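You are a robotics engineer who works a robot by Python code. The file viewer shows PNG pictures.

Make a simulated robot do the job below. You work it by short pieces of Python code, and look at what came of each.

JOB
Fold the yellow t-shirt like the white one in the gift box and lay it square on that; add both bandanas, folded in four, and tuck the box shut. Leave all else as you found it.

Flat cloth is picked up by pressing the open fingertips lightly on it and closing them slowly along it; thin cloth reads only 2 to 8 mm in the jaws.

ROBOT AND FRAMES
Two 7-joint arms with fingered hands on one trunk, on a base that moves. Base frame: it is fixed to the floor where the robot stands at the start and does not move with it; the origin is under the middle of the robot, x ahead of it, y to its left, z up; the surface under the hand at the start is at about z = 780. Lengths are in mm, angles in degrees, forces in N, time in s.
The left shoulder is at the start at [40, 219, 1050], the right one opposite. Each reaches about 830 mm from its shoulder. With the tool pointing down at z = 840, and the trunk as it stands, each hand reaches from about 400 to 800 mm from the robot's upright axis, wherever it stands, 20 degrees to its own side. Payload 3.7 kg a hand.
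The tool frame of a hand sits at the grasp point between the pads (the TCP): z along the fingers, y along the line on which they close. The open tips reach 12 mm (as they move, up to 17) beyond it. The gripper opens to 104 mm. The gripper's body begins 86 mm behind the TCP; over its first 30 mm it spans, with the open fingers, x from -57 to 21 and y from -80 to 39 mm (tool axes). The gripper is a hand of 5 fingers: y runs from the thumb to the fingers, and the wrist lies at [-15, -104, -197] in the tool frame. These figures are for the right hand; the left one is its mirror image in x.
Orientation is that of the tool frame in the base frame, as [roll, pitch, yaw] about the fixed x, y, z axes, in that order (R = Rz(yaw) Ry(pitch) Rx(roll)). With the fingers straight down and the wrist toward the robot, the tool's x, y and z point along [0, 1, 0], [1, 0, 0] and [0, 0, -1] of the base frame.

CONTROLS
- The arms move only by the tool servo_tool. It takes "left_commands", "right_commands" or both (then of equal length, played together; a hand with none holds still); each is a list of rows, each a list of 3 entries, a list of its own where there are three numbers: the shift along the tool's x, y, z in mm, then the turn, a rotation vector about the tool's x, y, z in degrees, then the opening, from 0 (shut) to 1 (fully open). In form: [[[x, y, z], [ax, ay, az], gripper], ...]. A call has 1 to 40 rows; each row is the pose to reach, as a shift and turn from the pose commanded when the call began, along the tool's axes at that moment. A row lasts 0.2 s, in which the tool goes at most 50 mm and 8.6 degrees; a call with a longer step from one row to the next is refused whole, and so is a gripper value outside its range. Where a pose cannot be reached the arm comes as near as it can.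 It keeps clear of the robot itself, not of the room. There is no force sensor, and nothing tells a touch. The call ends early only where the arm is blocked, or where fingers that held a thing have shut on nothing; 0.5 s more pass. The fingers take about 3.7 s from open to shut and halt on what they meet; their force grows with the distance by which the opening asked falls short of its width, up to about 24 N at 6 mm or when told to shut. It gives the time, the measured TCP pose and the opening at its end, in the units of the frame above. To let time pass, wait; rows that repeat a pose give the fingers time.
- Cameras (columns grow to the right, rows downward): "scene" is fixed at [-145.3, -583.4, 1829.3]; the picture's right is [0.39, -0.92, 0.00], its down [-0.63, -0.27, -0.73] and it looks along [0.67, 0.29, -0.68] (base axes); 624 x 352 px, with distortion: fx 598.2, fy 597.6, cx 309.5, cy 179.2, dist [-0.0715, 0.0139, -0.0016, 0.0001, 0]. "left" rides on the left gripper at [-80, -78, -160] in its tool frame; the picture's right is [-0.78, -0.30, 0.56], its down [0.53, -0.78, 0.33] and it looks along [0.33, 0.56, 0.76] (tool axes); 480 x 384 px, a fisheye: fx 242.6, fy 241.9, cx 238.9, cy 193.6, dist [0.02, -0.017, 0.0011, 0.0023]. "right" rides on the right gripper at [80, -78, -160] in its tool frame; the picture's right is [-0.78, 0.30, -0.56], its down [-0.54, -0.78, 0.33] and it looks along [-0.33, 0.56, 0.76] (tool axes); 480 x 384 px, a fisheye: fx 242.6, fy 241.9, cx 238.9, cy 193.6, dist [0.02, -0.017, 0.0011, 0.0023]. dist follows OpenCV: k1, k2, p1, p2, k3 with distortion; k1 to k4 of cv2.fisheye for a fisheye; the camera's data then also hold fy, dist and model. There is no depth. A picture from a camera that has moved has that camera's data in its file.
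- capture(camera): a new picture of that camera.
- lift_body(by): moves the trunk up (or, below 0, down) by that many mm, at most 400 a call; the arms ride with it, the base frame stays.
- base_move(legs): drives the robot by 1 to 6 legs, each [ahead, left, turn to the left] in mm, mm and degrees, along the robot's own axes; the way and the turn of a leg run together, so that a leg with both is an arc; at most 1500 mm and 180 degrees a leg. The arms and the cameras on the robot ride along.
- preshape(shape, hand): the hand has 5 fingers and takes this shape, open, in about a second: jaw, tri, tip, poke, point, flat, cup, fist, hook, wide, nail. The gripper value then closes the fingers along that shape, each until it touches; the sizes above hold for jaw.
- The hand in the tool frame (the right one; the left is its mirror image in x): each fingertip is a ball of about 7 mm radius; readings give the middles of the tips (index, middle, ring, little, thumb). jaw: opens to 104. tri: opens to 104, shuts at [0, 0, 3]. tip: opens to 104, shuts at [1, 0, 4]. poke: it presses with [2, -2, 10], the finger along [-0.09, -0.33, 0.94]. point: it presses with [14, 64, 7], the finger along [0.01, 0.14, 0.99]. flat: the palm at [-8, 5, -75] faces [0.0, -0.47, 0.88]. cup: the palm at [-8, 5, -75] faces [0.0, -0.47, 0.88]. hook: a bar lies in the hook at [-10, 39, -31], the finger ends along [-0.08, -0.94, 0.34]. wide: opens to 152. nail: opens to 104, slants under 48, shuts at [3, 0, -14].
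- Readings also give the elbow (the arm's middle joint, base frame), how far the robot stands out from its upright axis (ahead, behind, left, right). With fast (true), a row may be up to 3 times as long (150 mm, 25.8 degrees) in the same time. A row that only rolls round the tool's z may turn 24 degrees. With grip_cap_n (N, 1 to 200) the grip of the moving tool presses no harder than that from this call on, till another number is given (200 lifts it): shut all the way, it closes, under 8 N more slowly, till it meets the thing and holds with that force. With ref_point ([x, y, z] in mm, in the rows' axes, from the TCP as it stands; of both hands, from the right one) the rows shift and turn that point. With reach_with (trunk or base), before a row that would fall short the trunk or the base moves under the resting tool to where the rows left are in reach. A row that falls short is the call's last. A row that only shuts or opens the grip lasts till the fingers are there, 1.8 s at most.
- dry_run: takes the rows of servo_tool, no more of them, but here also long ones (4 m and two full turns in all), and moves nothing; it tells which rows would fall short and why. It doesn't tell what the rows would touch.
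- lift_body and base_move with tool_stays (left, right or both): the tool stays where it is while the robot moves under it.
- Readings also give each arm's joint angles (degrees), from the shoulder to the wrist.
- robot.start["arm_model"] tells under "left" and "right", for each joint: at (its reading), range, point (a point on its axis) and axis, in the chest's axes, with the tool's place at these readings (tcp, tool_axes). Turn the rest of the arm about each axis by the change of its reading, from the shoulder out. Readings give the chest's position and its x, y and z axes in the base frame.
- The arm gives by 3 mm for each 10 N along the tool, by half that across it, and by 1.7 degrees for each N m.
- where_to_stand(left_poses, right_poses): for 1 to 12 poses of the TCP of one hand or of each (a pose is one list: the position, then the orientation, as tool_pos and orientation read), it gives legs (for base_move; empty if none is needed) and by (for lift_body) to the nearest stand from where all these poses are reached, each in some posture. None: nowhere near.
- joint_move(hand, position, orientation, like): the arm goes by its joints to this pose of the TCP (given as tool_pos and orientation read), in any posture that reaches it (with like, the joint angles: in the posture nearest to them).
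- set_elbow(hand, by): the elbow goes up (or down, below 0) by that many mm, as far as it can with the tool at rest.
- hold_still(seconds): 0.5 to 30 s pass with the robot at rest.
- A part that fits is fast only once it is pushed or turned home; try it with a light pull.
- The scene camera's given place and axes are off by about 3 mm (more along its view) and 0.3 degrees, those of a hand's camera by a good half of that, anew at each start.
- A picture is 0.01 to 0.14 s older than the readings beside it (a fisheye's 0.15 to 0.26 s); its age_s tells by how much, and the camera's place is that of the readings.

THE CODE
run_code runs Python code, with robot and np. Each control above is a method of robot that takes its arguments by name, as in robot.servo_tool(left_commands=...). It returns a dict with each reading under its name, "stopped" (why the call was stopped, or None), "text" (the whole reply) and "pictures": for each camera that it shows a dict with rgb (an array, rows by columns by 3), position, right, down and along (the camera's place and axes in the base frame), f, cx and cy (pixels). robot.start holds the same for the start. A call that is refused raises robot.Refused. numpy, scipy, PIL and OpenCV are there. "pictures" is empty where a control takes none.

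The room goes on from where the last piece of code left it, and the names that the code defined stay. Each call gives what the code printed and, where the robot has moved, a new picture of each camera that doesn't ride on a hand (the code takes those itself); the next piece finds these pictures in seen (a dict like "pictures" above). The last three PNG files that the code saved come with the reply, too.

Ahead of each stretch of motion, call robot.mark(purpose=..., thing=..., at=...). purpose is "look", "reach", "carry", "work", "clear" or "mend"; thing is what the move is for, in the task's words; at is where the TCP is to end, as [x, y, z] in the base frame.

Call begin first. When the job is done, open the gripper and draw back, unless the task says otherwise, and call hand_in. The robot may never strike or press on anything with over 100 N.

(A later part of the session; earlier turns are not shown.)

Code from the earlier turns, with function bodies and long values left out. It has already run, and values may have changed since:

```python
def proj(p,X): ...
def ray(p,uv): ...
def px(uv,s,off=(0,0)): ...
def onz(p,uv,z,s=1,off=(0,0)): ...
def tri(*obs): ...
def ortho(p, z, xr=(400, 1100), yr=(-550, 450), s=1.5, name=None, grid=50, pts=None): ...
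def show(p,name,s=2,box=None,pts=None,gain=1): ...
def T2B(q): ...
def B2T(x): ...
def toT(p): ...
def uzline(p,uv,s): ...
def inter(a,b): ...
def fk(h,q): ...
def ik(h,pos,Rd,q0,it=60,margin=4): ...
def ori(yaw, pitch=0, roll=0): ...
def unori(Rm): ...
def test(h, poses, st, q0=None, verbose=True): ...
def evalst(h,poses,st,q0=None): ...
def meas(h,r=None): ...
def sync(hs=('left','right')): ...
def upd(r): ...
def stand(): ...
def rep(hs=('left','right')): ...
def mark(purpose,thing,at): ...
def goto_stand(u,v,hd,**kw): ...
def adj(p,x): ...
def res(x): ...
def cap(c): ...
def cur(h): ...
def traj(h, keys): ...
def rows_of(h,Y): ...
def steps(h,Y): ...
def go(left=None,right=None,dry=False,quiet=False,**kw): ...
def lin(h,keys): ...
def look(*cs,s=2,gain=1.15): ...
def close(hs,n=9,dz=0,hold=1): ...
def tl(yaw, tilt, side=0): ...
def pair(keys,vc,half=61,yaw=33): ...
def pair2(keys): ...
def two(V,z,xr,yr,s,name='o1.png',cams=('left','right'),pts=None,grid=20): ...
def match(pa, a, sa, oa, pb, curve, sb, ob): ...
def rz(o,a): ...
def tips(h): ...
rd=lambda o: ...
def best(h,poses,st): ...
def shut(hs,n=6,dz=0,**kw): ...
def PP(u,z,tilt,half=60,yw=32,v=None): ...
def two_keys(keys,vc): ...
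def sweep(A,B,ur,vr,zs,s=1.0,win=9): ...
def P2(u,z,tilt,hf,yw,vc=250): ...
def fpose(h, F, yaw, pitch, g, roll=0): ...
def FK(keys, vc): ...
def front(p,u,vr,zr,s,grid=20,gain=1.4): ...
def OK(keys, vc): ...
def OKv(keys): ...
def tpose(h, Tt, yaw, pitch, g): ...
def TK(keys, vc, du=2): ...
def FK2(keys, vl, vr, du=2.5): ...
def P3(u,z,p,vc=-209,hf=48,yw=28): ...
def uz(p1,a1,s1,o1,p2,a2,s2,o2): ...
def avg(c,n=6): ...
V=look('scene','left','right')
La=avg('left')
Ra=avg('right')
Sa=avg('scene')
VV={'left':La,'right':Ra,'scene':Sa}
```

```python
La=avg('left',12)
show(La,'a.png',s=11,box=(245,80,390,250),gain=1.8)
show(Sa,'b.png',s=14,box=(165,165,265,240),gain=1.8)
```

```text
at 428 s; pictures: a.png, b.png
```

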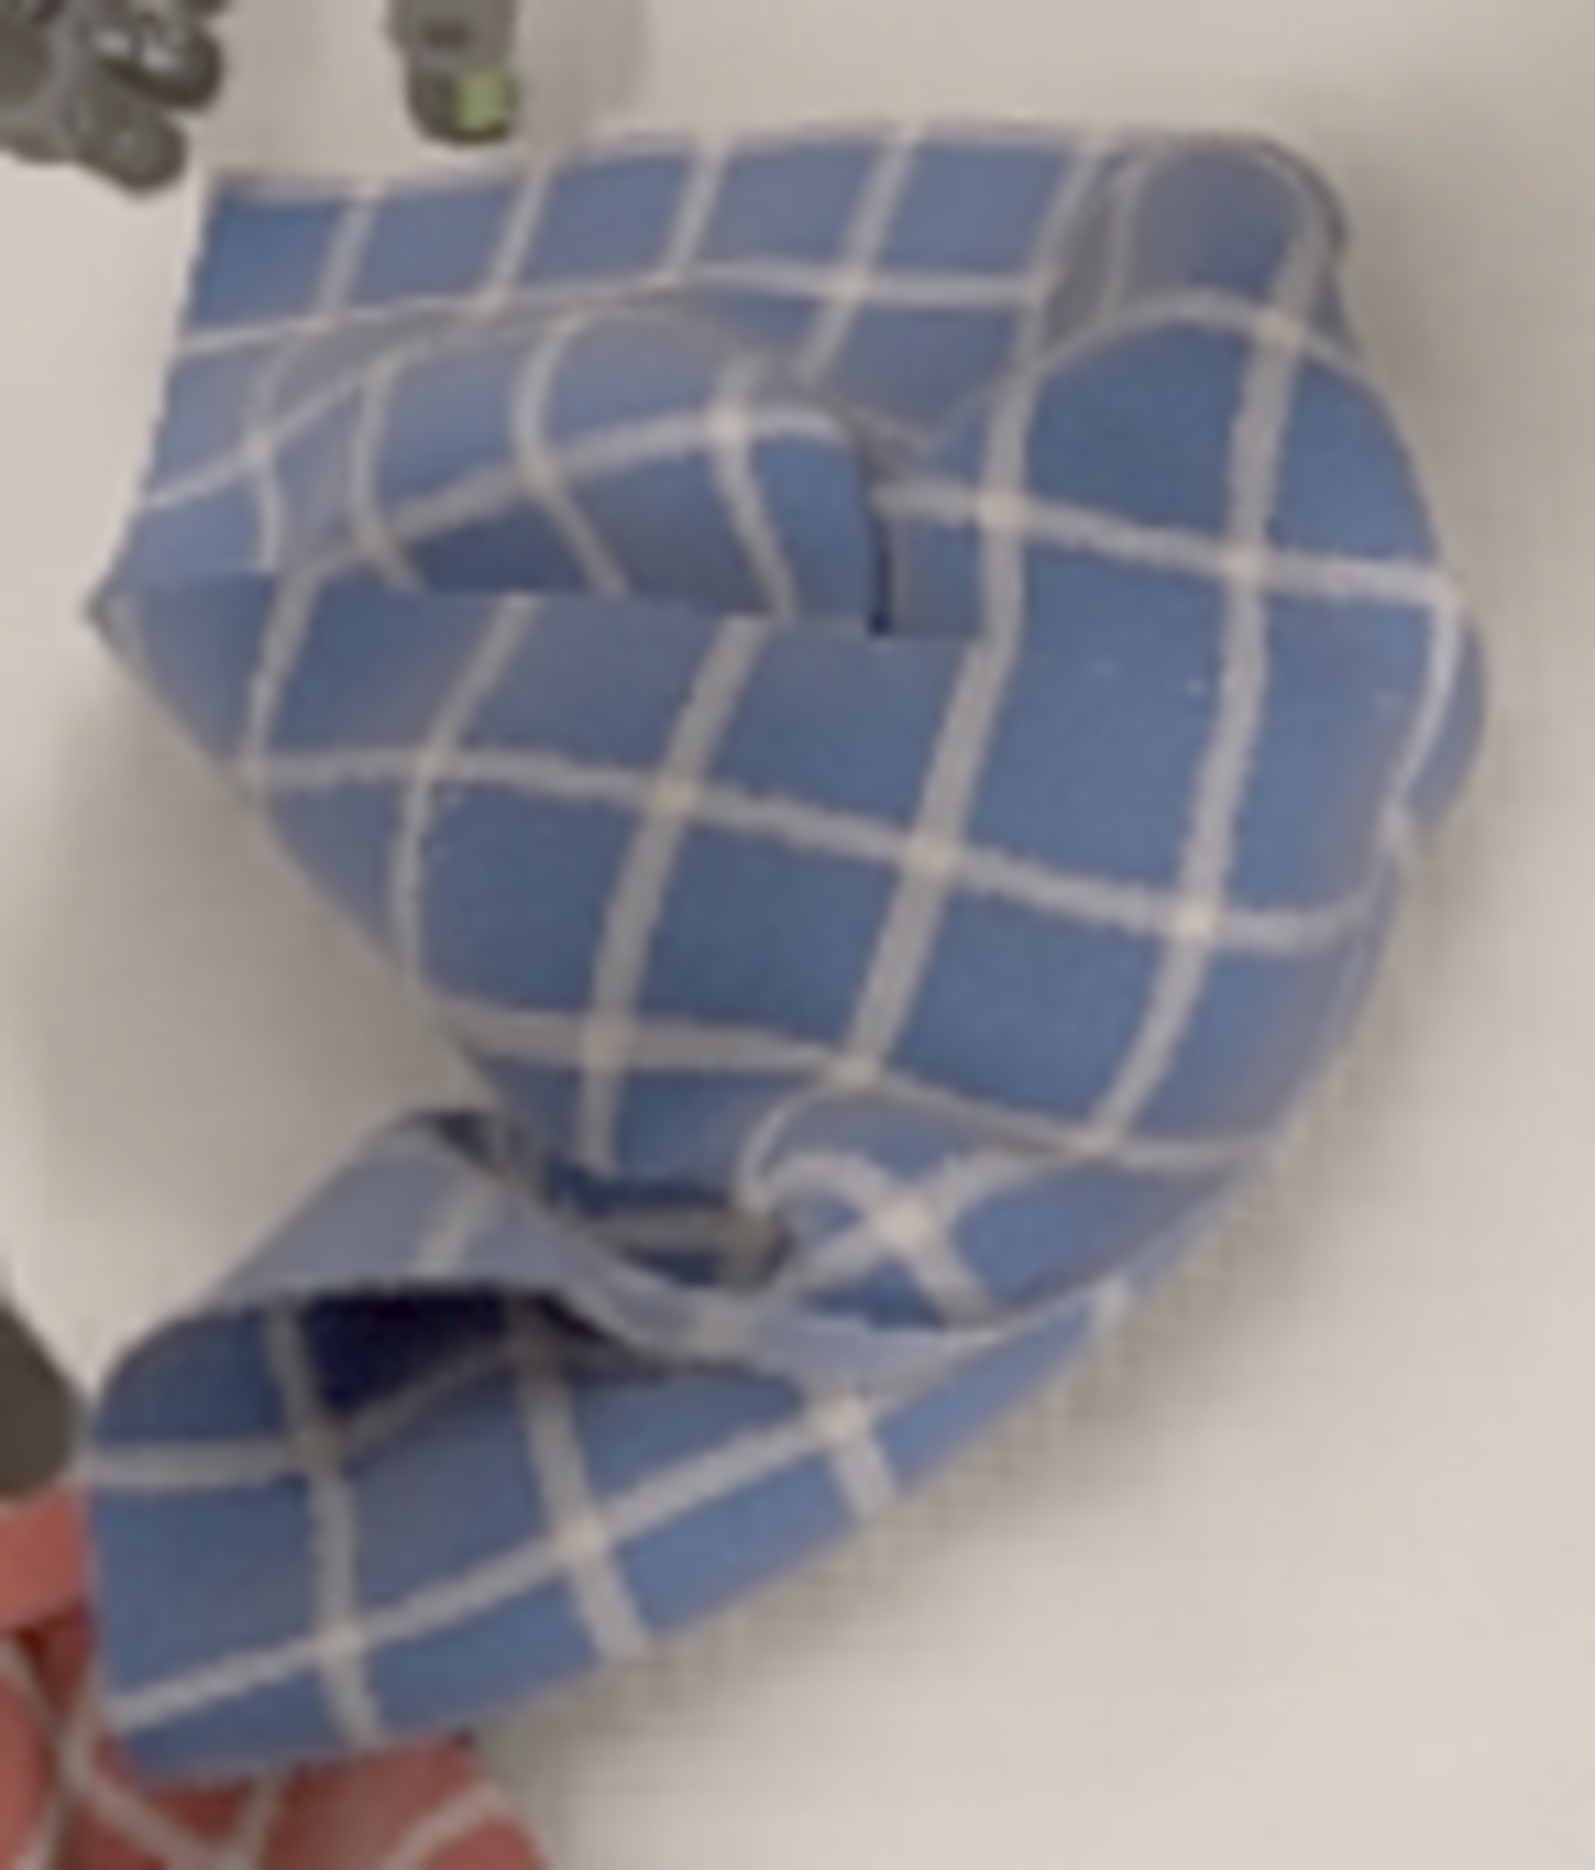

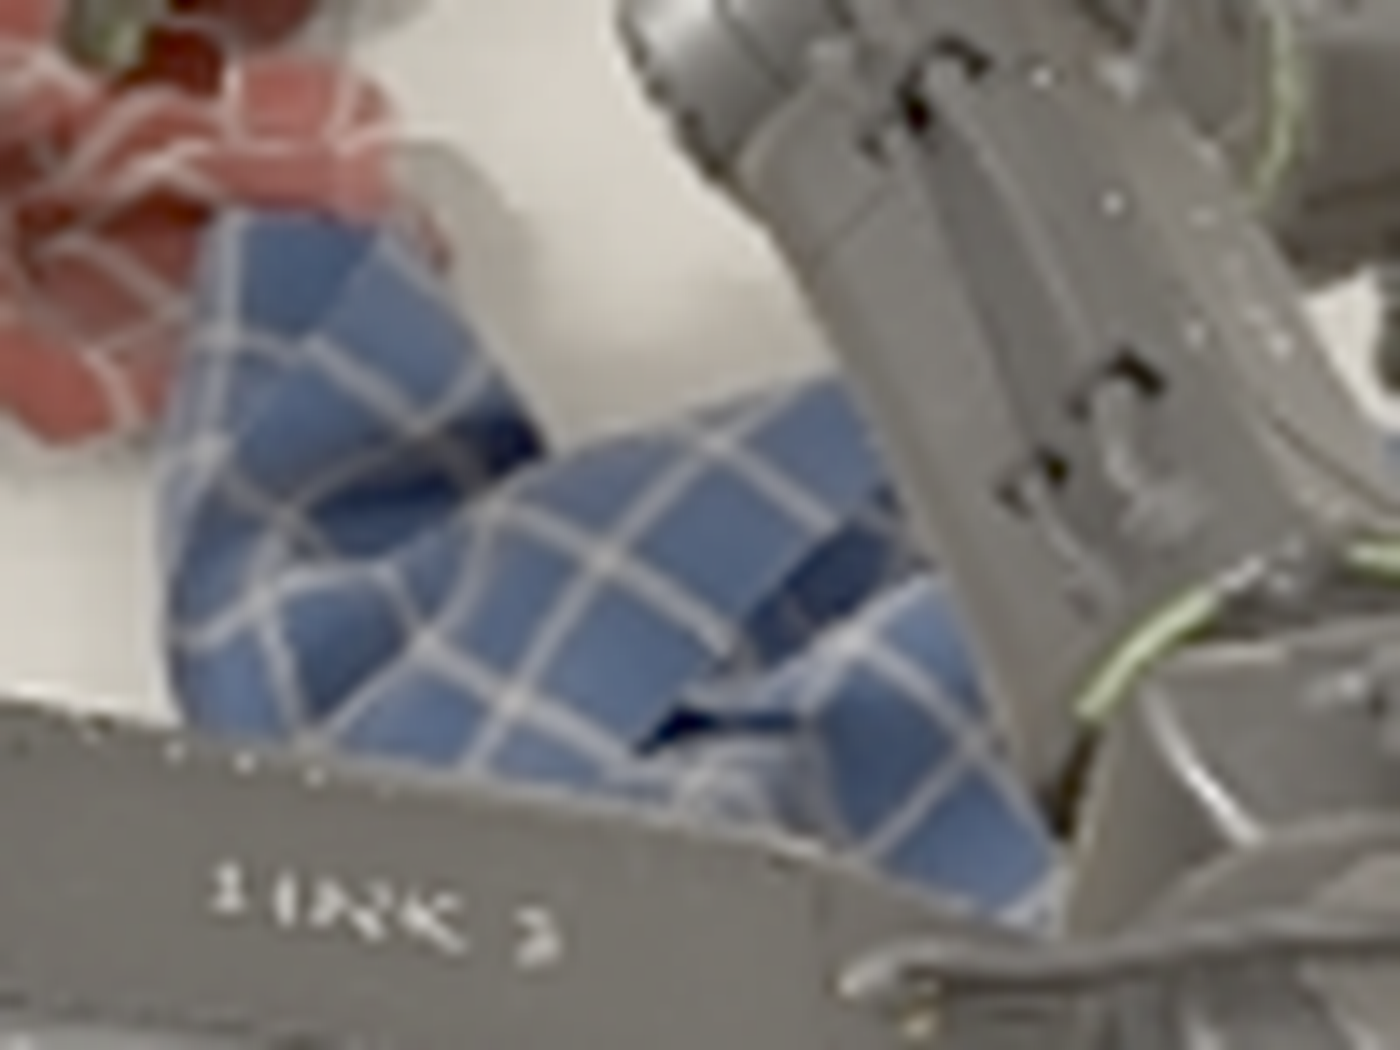

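```python
mark('reach','blue bandana',[757,62,789])
go(right=[(2,[755,61,803,2,3,0,.34]),(5,[757,62,788.5,3,3,0,.34])])
print(tips('right'))
shut(['right'],8,grip_cap_n=12)
V=look('left','right')
```

```text
t 429.4 stopped None stand [ 236.5  271.3    0.  1149.6]
  right [757.9  61.8 792.6] [ 2.8  2.6 -0.1] w 36.0 | meas-cmd [ 0.9 -0.2  4.1] q [ 60  51 -83 105  32 -58  65] elb [ 463. -181. 1047.]
  wall 3s
[[780.29836923  68.85581977 791.31710119]
 [781.25479115  52.1810976  790.45171232]
 [779.13782011  34.86308996 793.95100437]
 [782.15207185  19.81266277 805.59269359]
 [736.20098243  60.28827935 789.5094152 ]]
t 431.8 stopped None stand [ 236.6  271.4    0.  1149.6]
  right [758.7  61.7 791.5] [ 2.9  3.2 -0. ] w 9.6 | meas-cmd [ 1.7 -0.3  3. ] q [ 60  51 -83 105  31 -58  66] elb [ 462. -181. 1046.]
  wall 7s
right [[5.7, 10.3, 3.5], [-11.1, 10.2, 2.8], [-27.8, 8.1, 0.2], [-43.3, 10.2, -12.2], [0.3, -4.8, 1.3]]
at 432 s; pictures: scene, left.png, right.png
```

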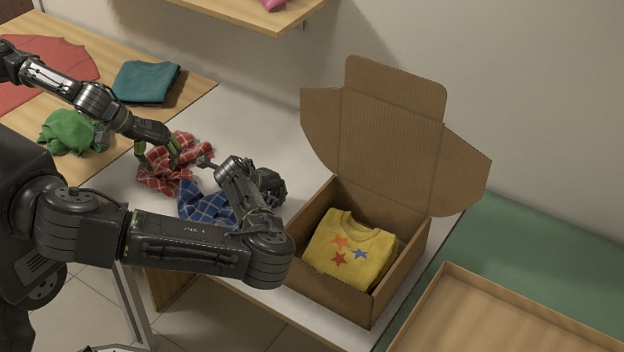

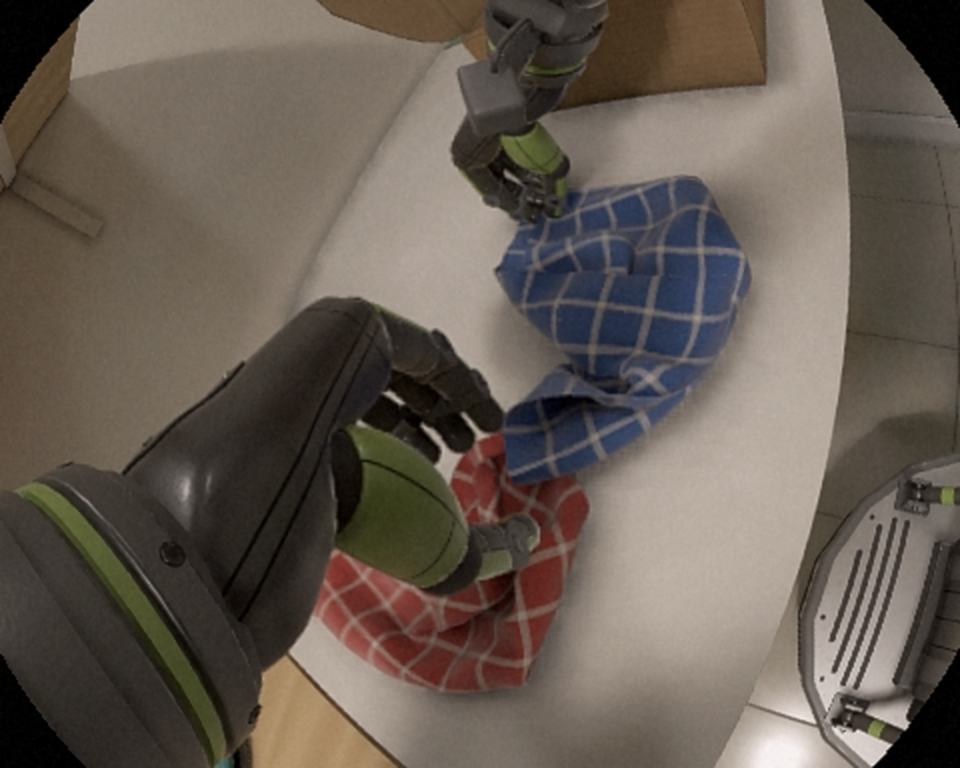

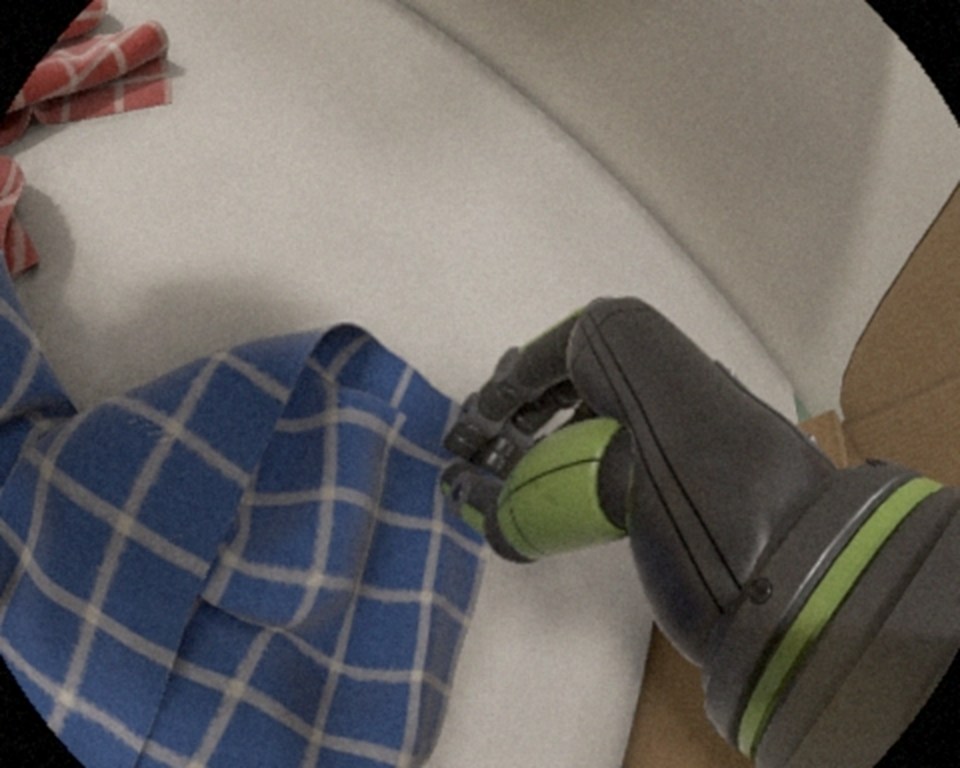

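```python
mark('work','blue bandana',[785,110,1080])
go(right=[(3,[762,66,835,3,3,0,0]),(12,[785,110,1080,3,3,0,0])])
V=look('scene','left','right')
```

```text
t 434.6 stopped None stand [ 236.6  271.4    0.  1148.8]
  right [ 785.4  110.9 1079.8] [ 3.2  2.8 -0.2] w 5.9 | meas-cmd [ 0.4  0.9 -0.2] q [ 92  41 -70 102  63 -88  53] elb [ 525. -142. 1167.]
  wall 13s
at 436 s; pictures: scene, scene_z.png, left.png, right.png
```

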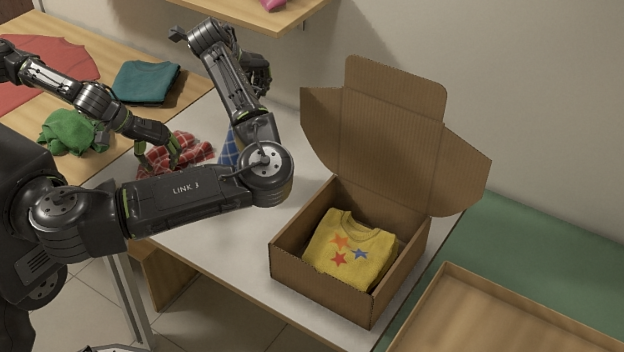

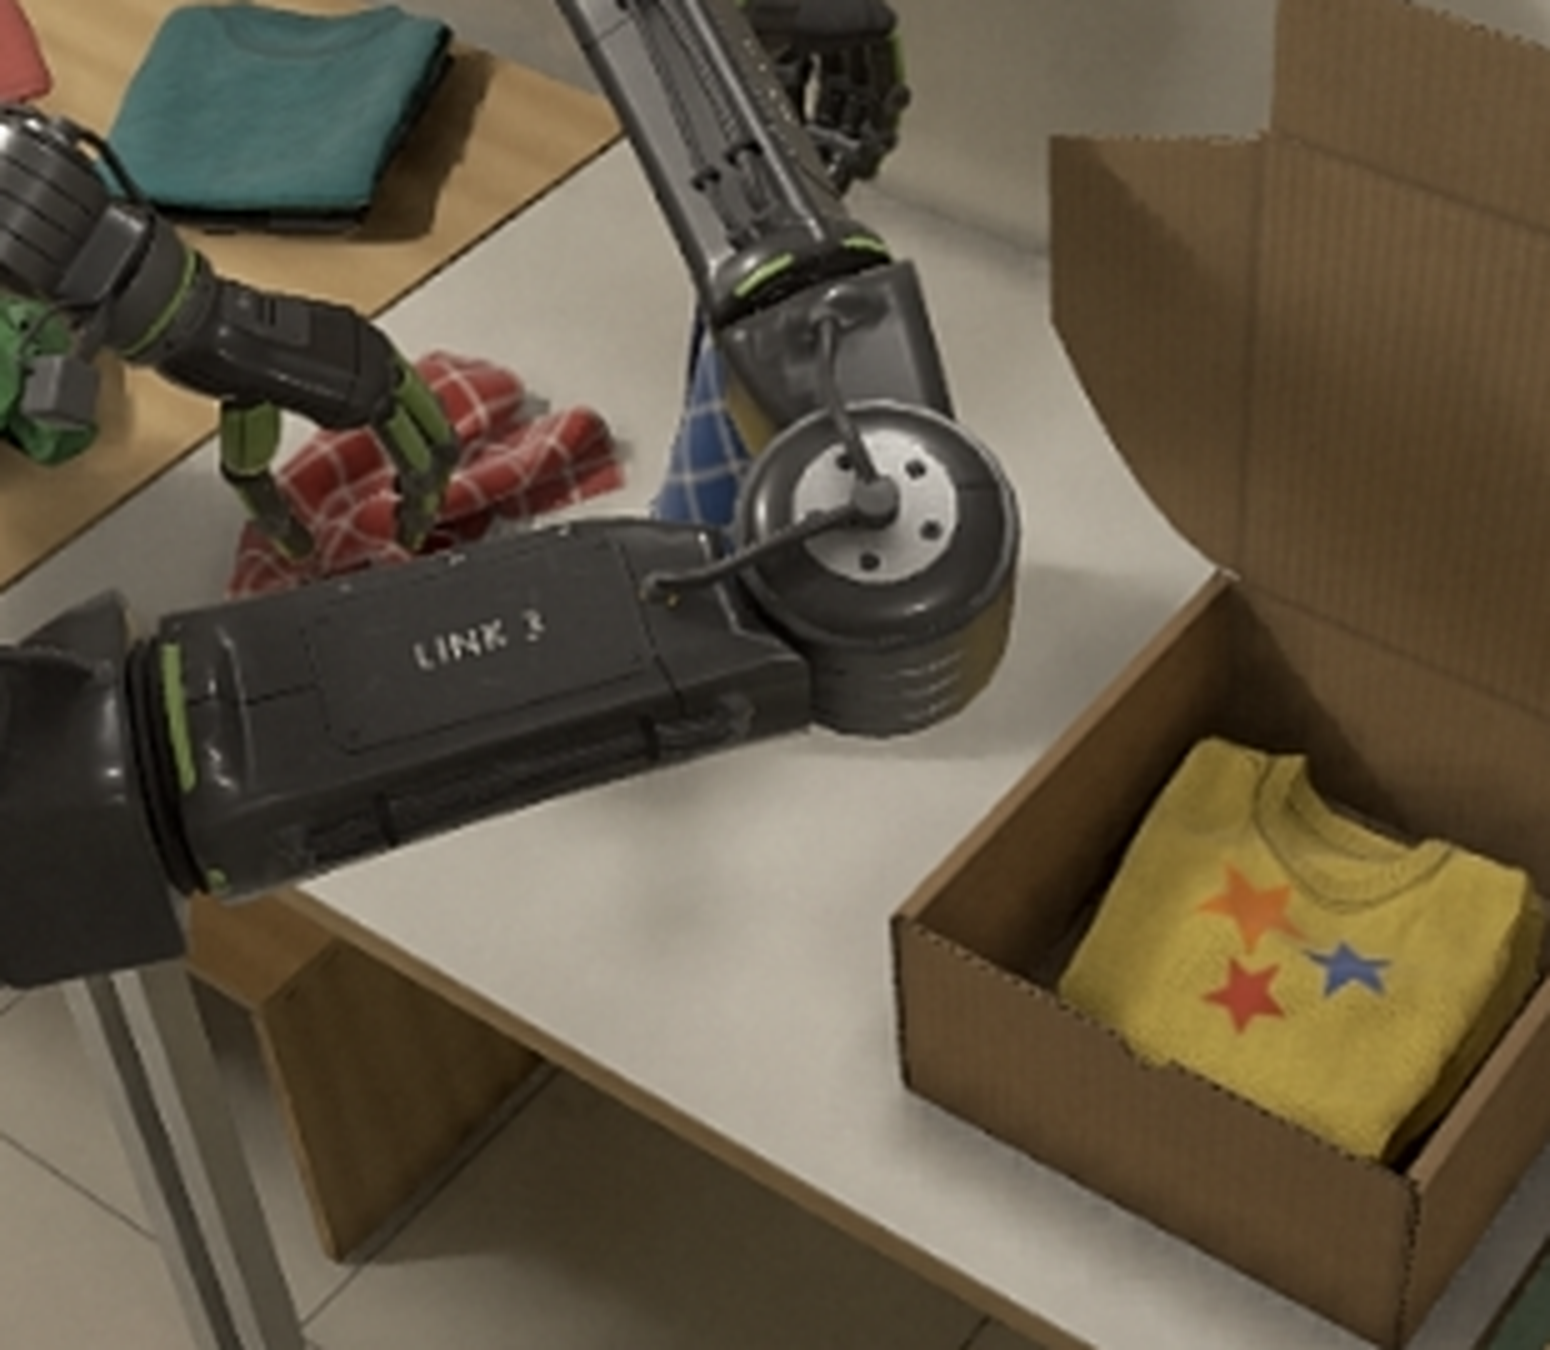

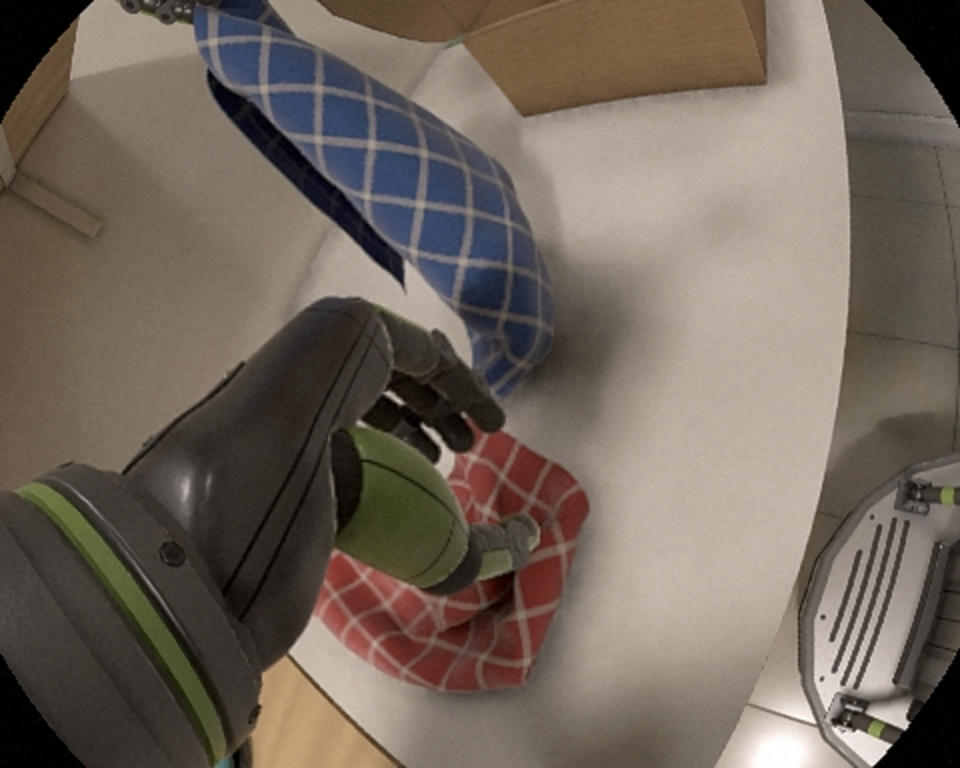

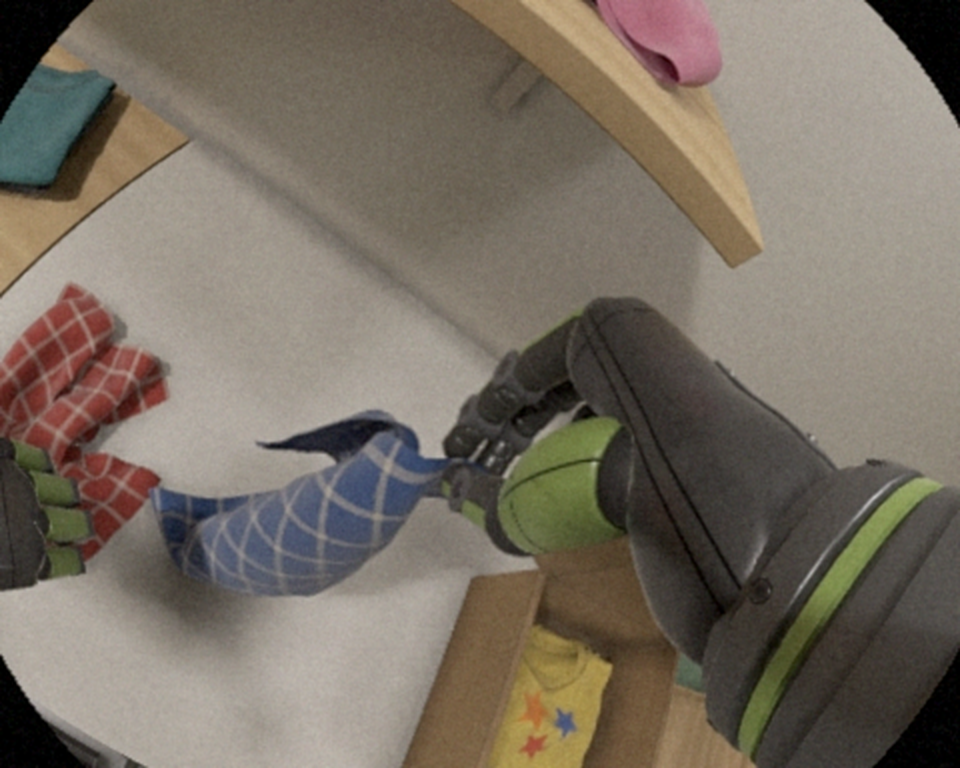

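```python
La=avg('left'); Ra=avg('right')
show(La,'a.png',s=7,box=(90,0,300,230),gain=1.8)
show(Ra,'b.png',s=9,box=(50,185,240,310),gain=1.8)
print('b',tri((V['left'],(405,290),2),(V['right'],(257,443),2)))
print('link',onz(V['right'],(158,487),783,2))
```

```text
b (array([828.2, 174.9, 834.1]), [11.9, 11.9])
link [762.12507926 239.74129545 783.        ]
at 438 s; pictures: a.png, b.png
```

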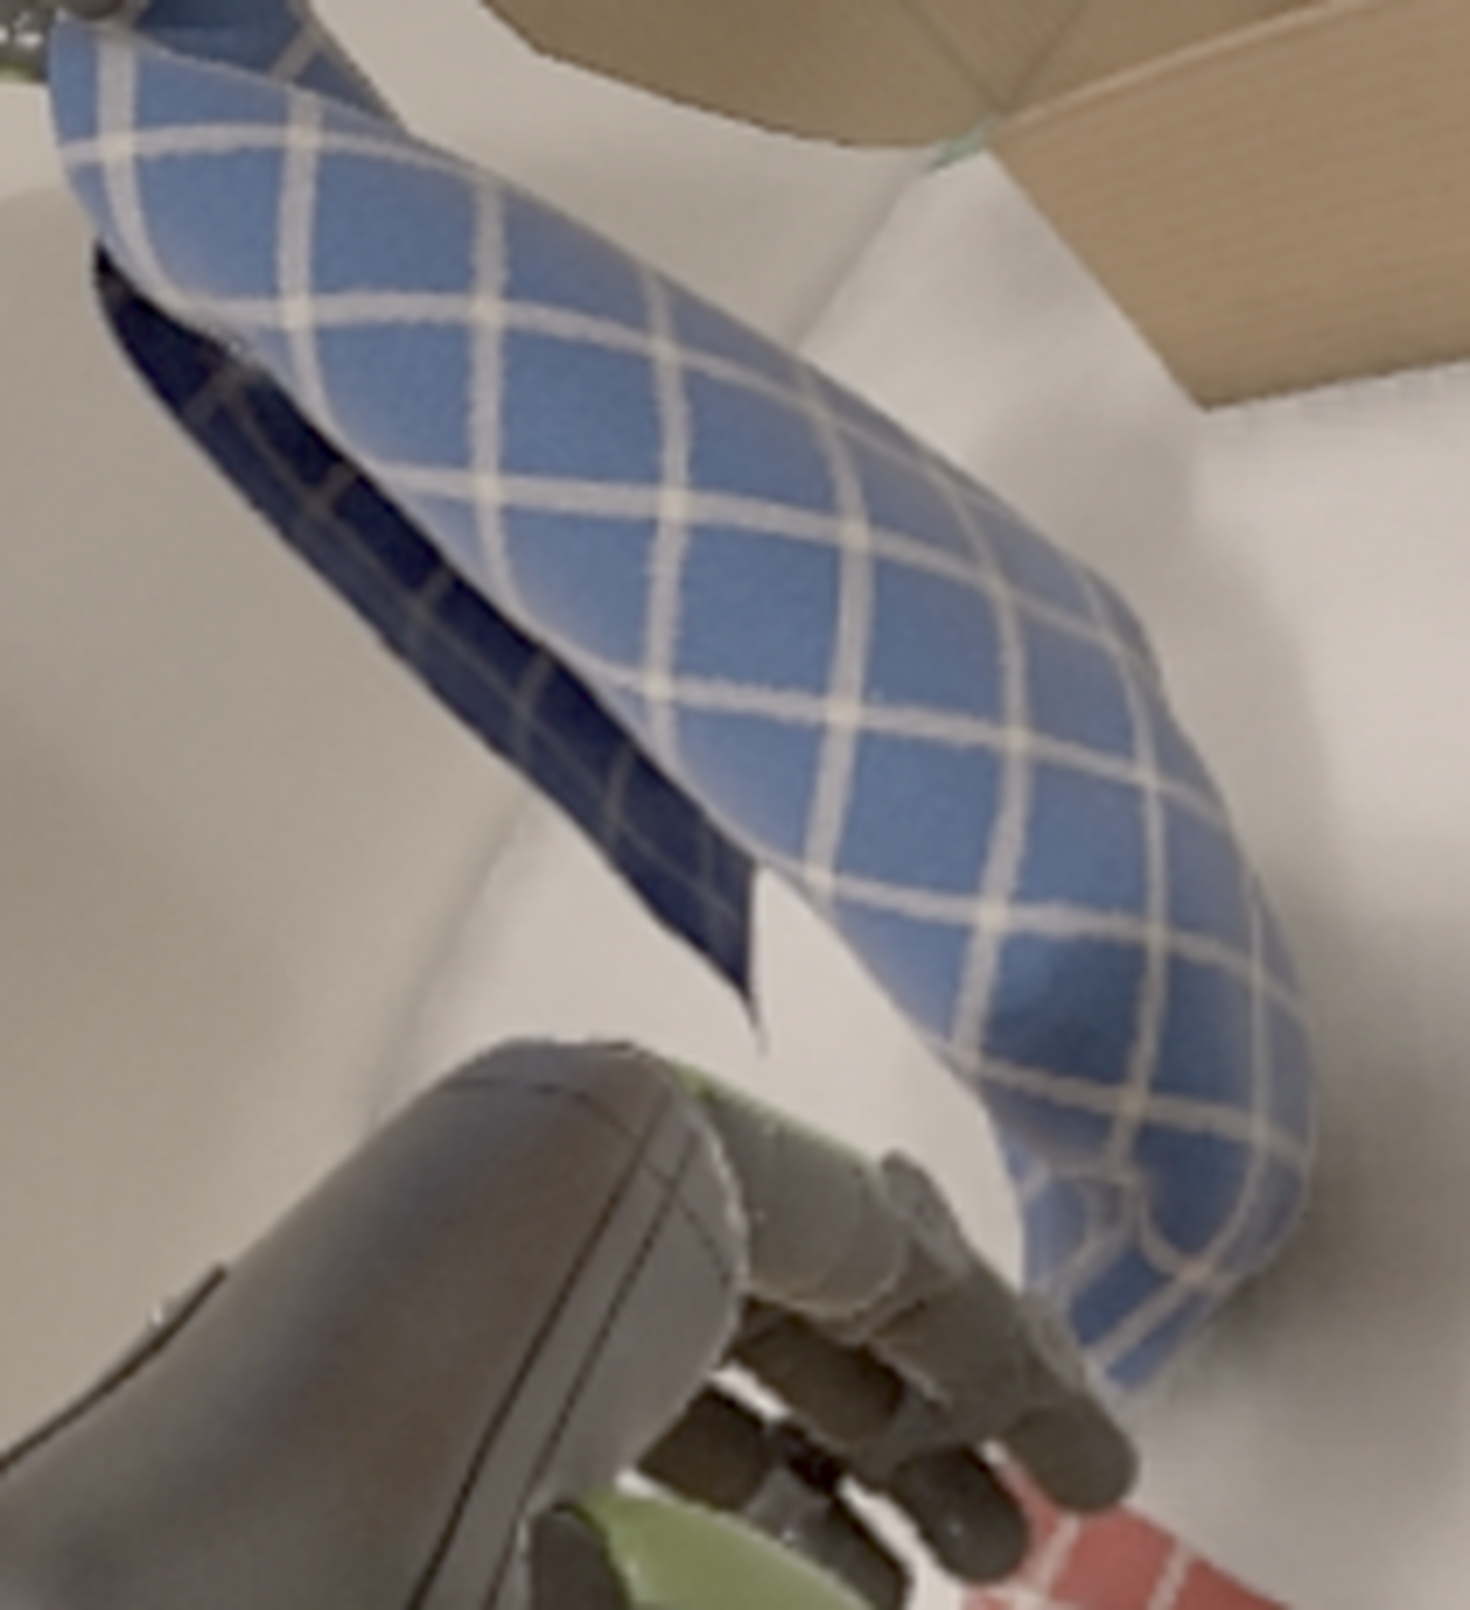

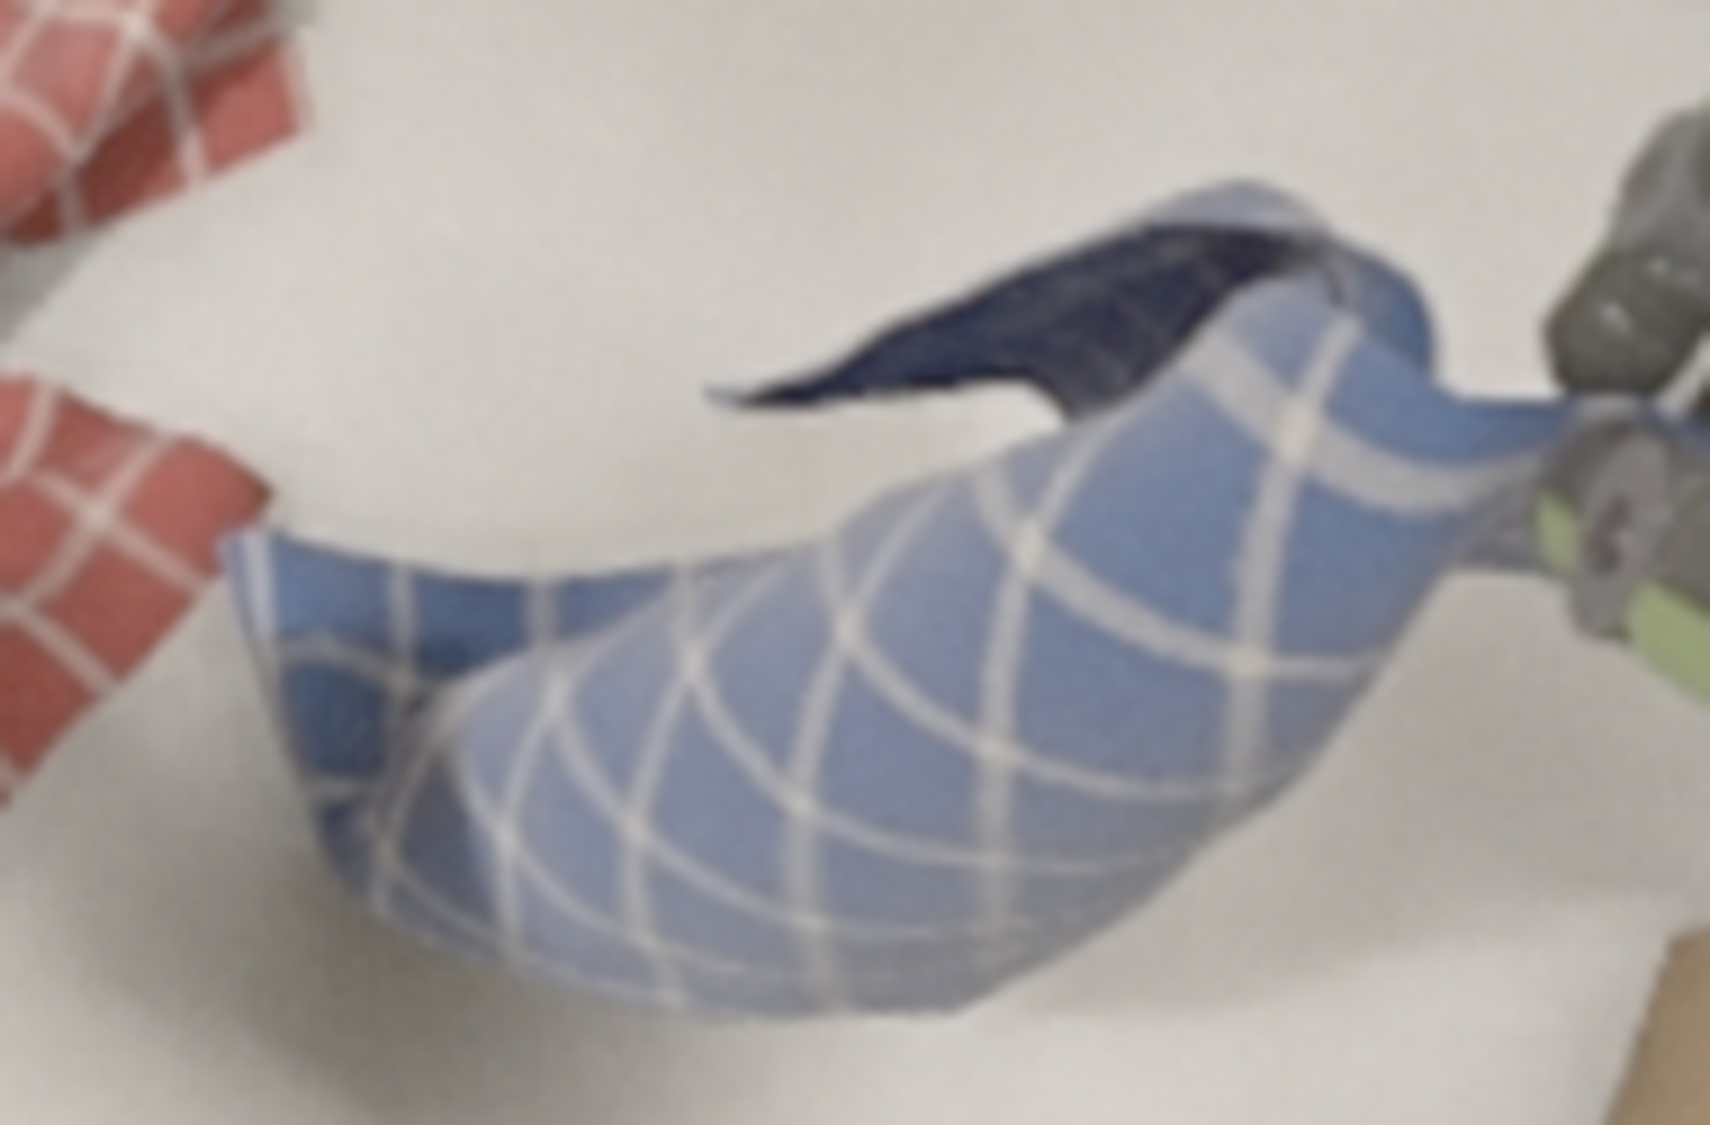

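```python
print('b',tri((La,(763,1050),7,(90,0)),(Ra,(705,392),9,(50,185))))
mark('work','blue bandana',[775,10,880])
go(right=[(4,[810,150,1045,3,3,0,0]),(7,[808,132,1005,3,3,0,0]),(11,[790,75,940,3,3,0,0]),(16,[775,10,880,3,3,0,0])],
   left=[(6,[665,300,900,-40,2.5,0,.35]),(16,[770,270,885,-15,2.5,0,.35])])
V=look('scene','left','right')
```

```text
b (array([821.9, 177.3, 836.4]), [2.6, 2.6])
t 441.7 stopped None stand [ 236.6  271.4    0.  1148.9]
  left [769.4 270.  884.2] [-15.1   2.5   0.3] w 35.3 | meas-cmd [-0.6  0.  -0.8] q [ 80  22 -91  98  44 -69  69] elb [ 572.  593. 1099.]
  right [774.9   9.4 880. ] [ 2.9  2.8 -0.1] w 5.9 | meas-cmd [-0.1 -0.6  0. ] q [ 69  59 -77 107  48 -60  52] elb [ 443. -209. 1089.]
  wall 12s
at 442 s; pictures: scene, scene_z.png, left.png, right.png
```

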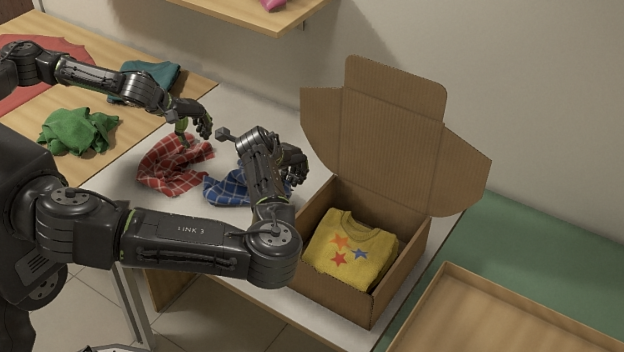

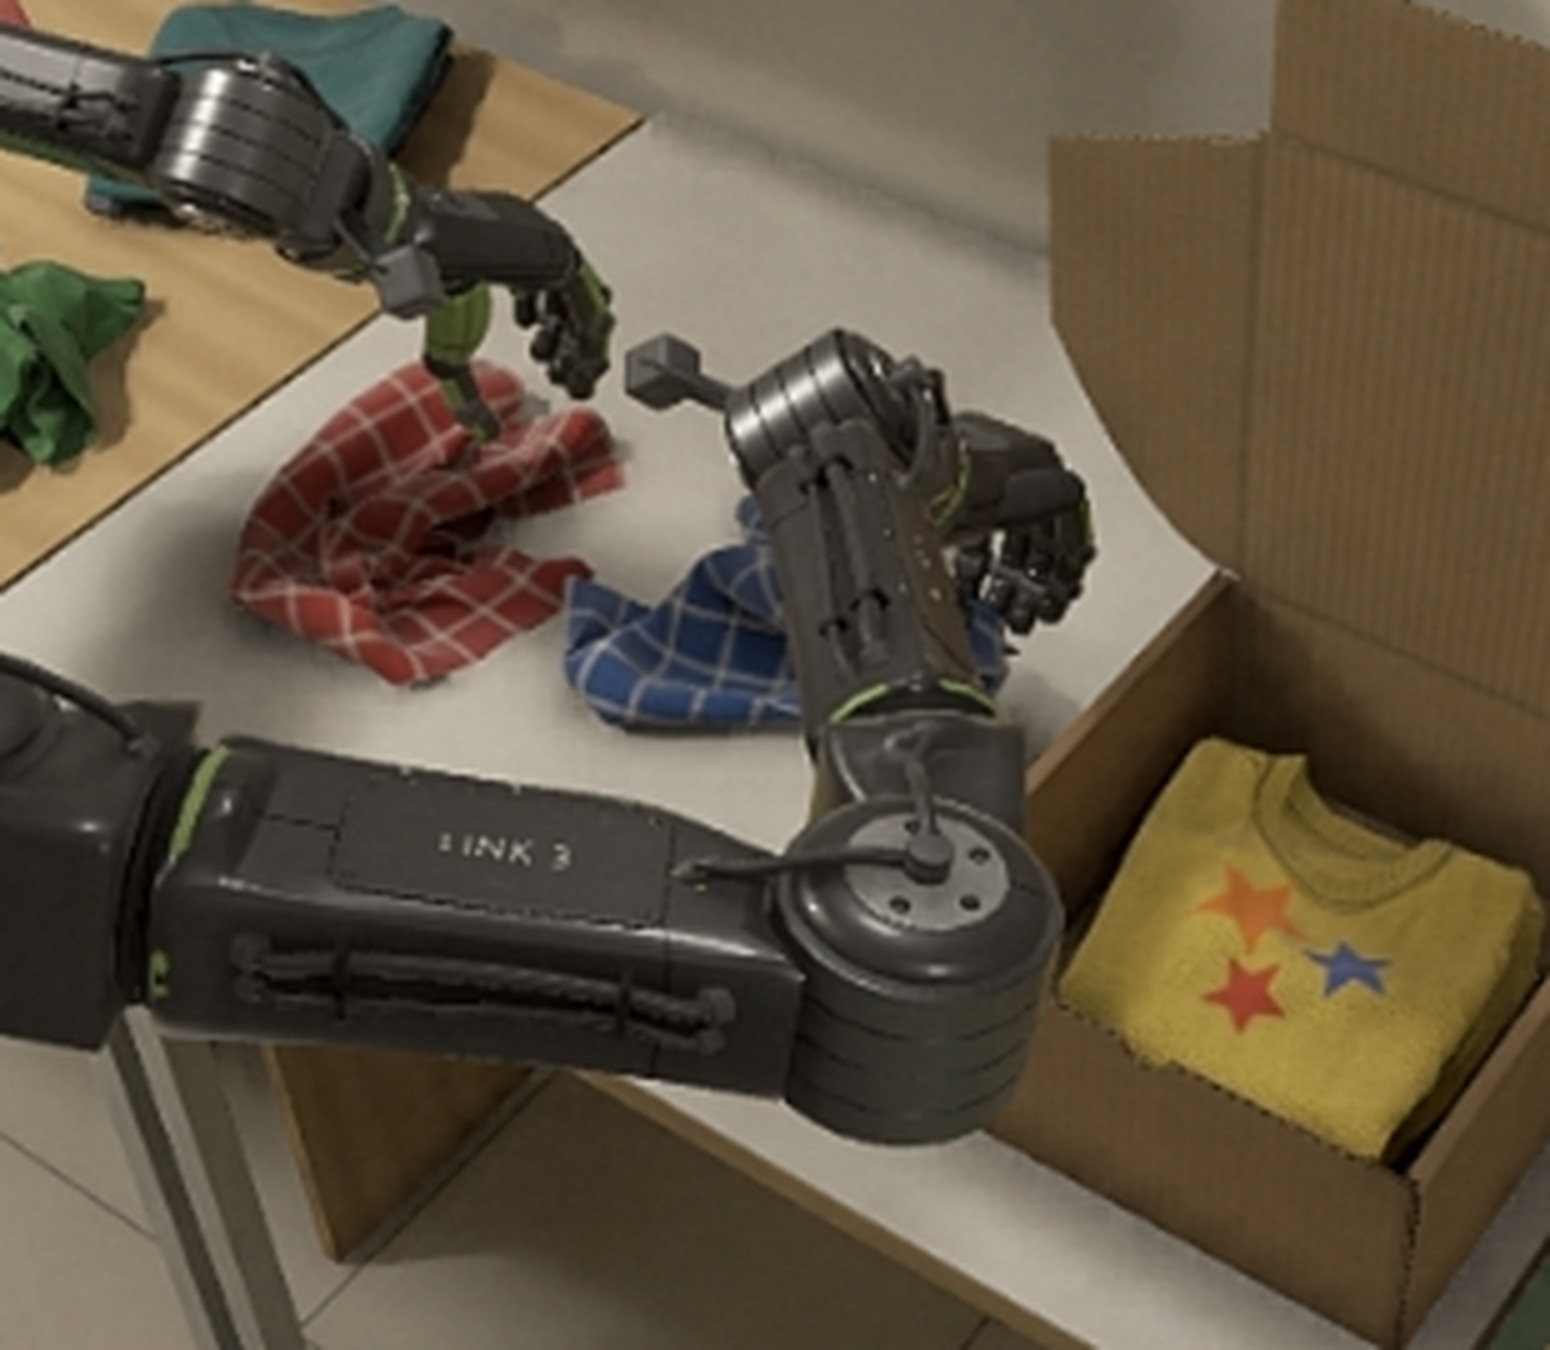

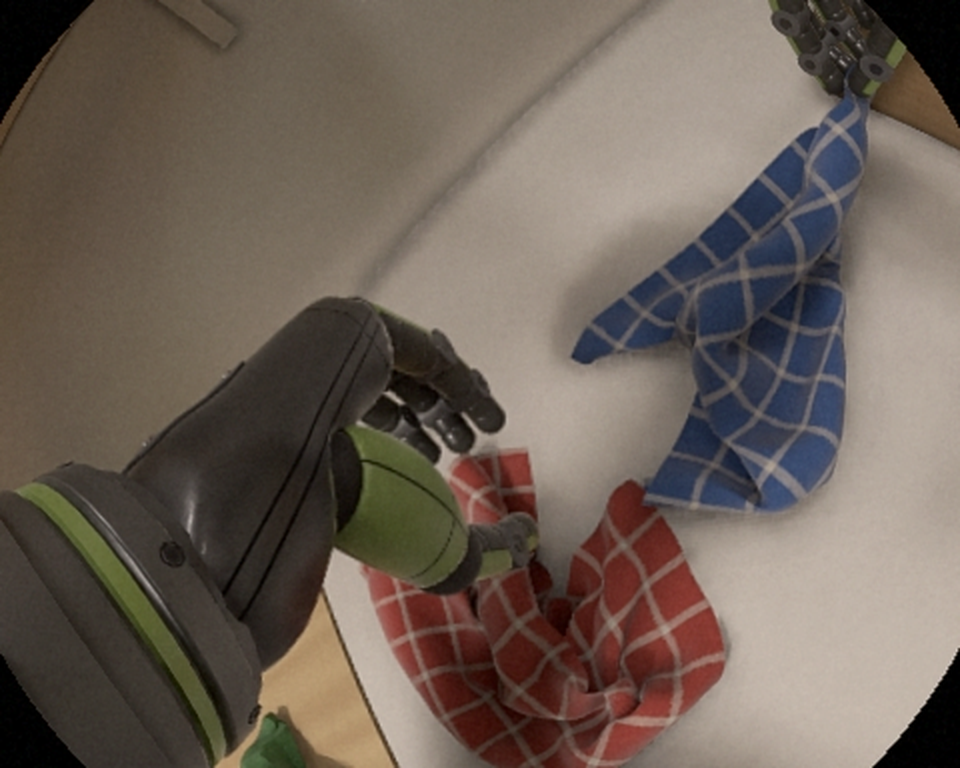

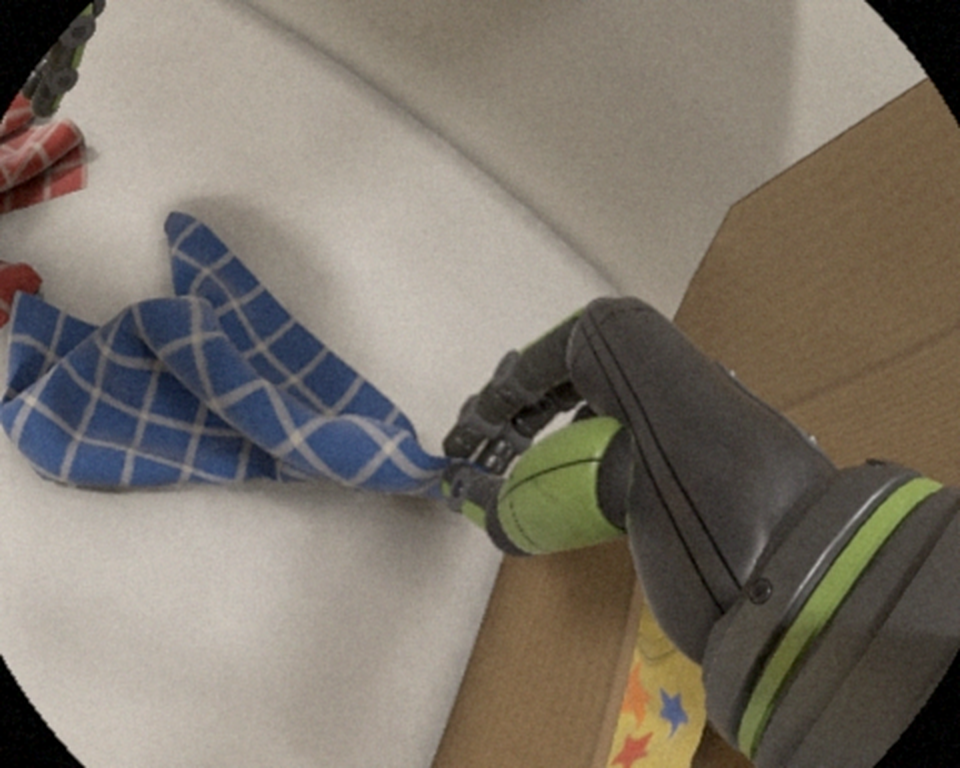

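```python
La=avg('left'); Ra=avg('right'); VV={'left':La,'right':Ra}
two(VV,785,(680,900),(40,280),3.5,name='o1.png',grid=10)
show(La,'a.png',s=12,box=(275,110,385,215),gain=1.7)
show(Ra,'b.png',s=12,box=(60,90,170,190),gain=1.7)
```

```text
at 442 s; pictures: o1.png, a.png, b.png
```

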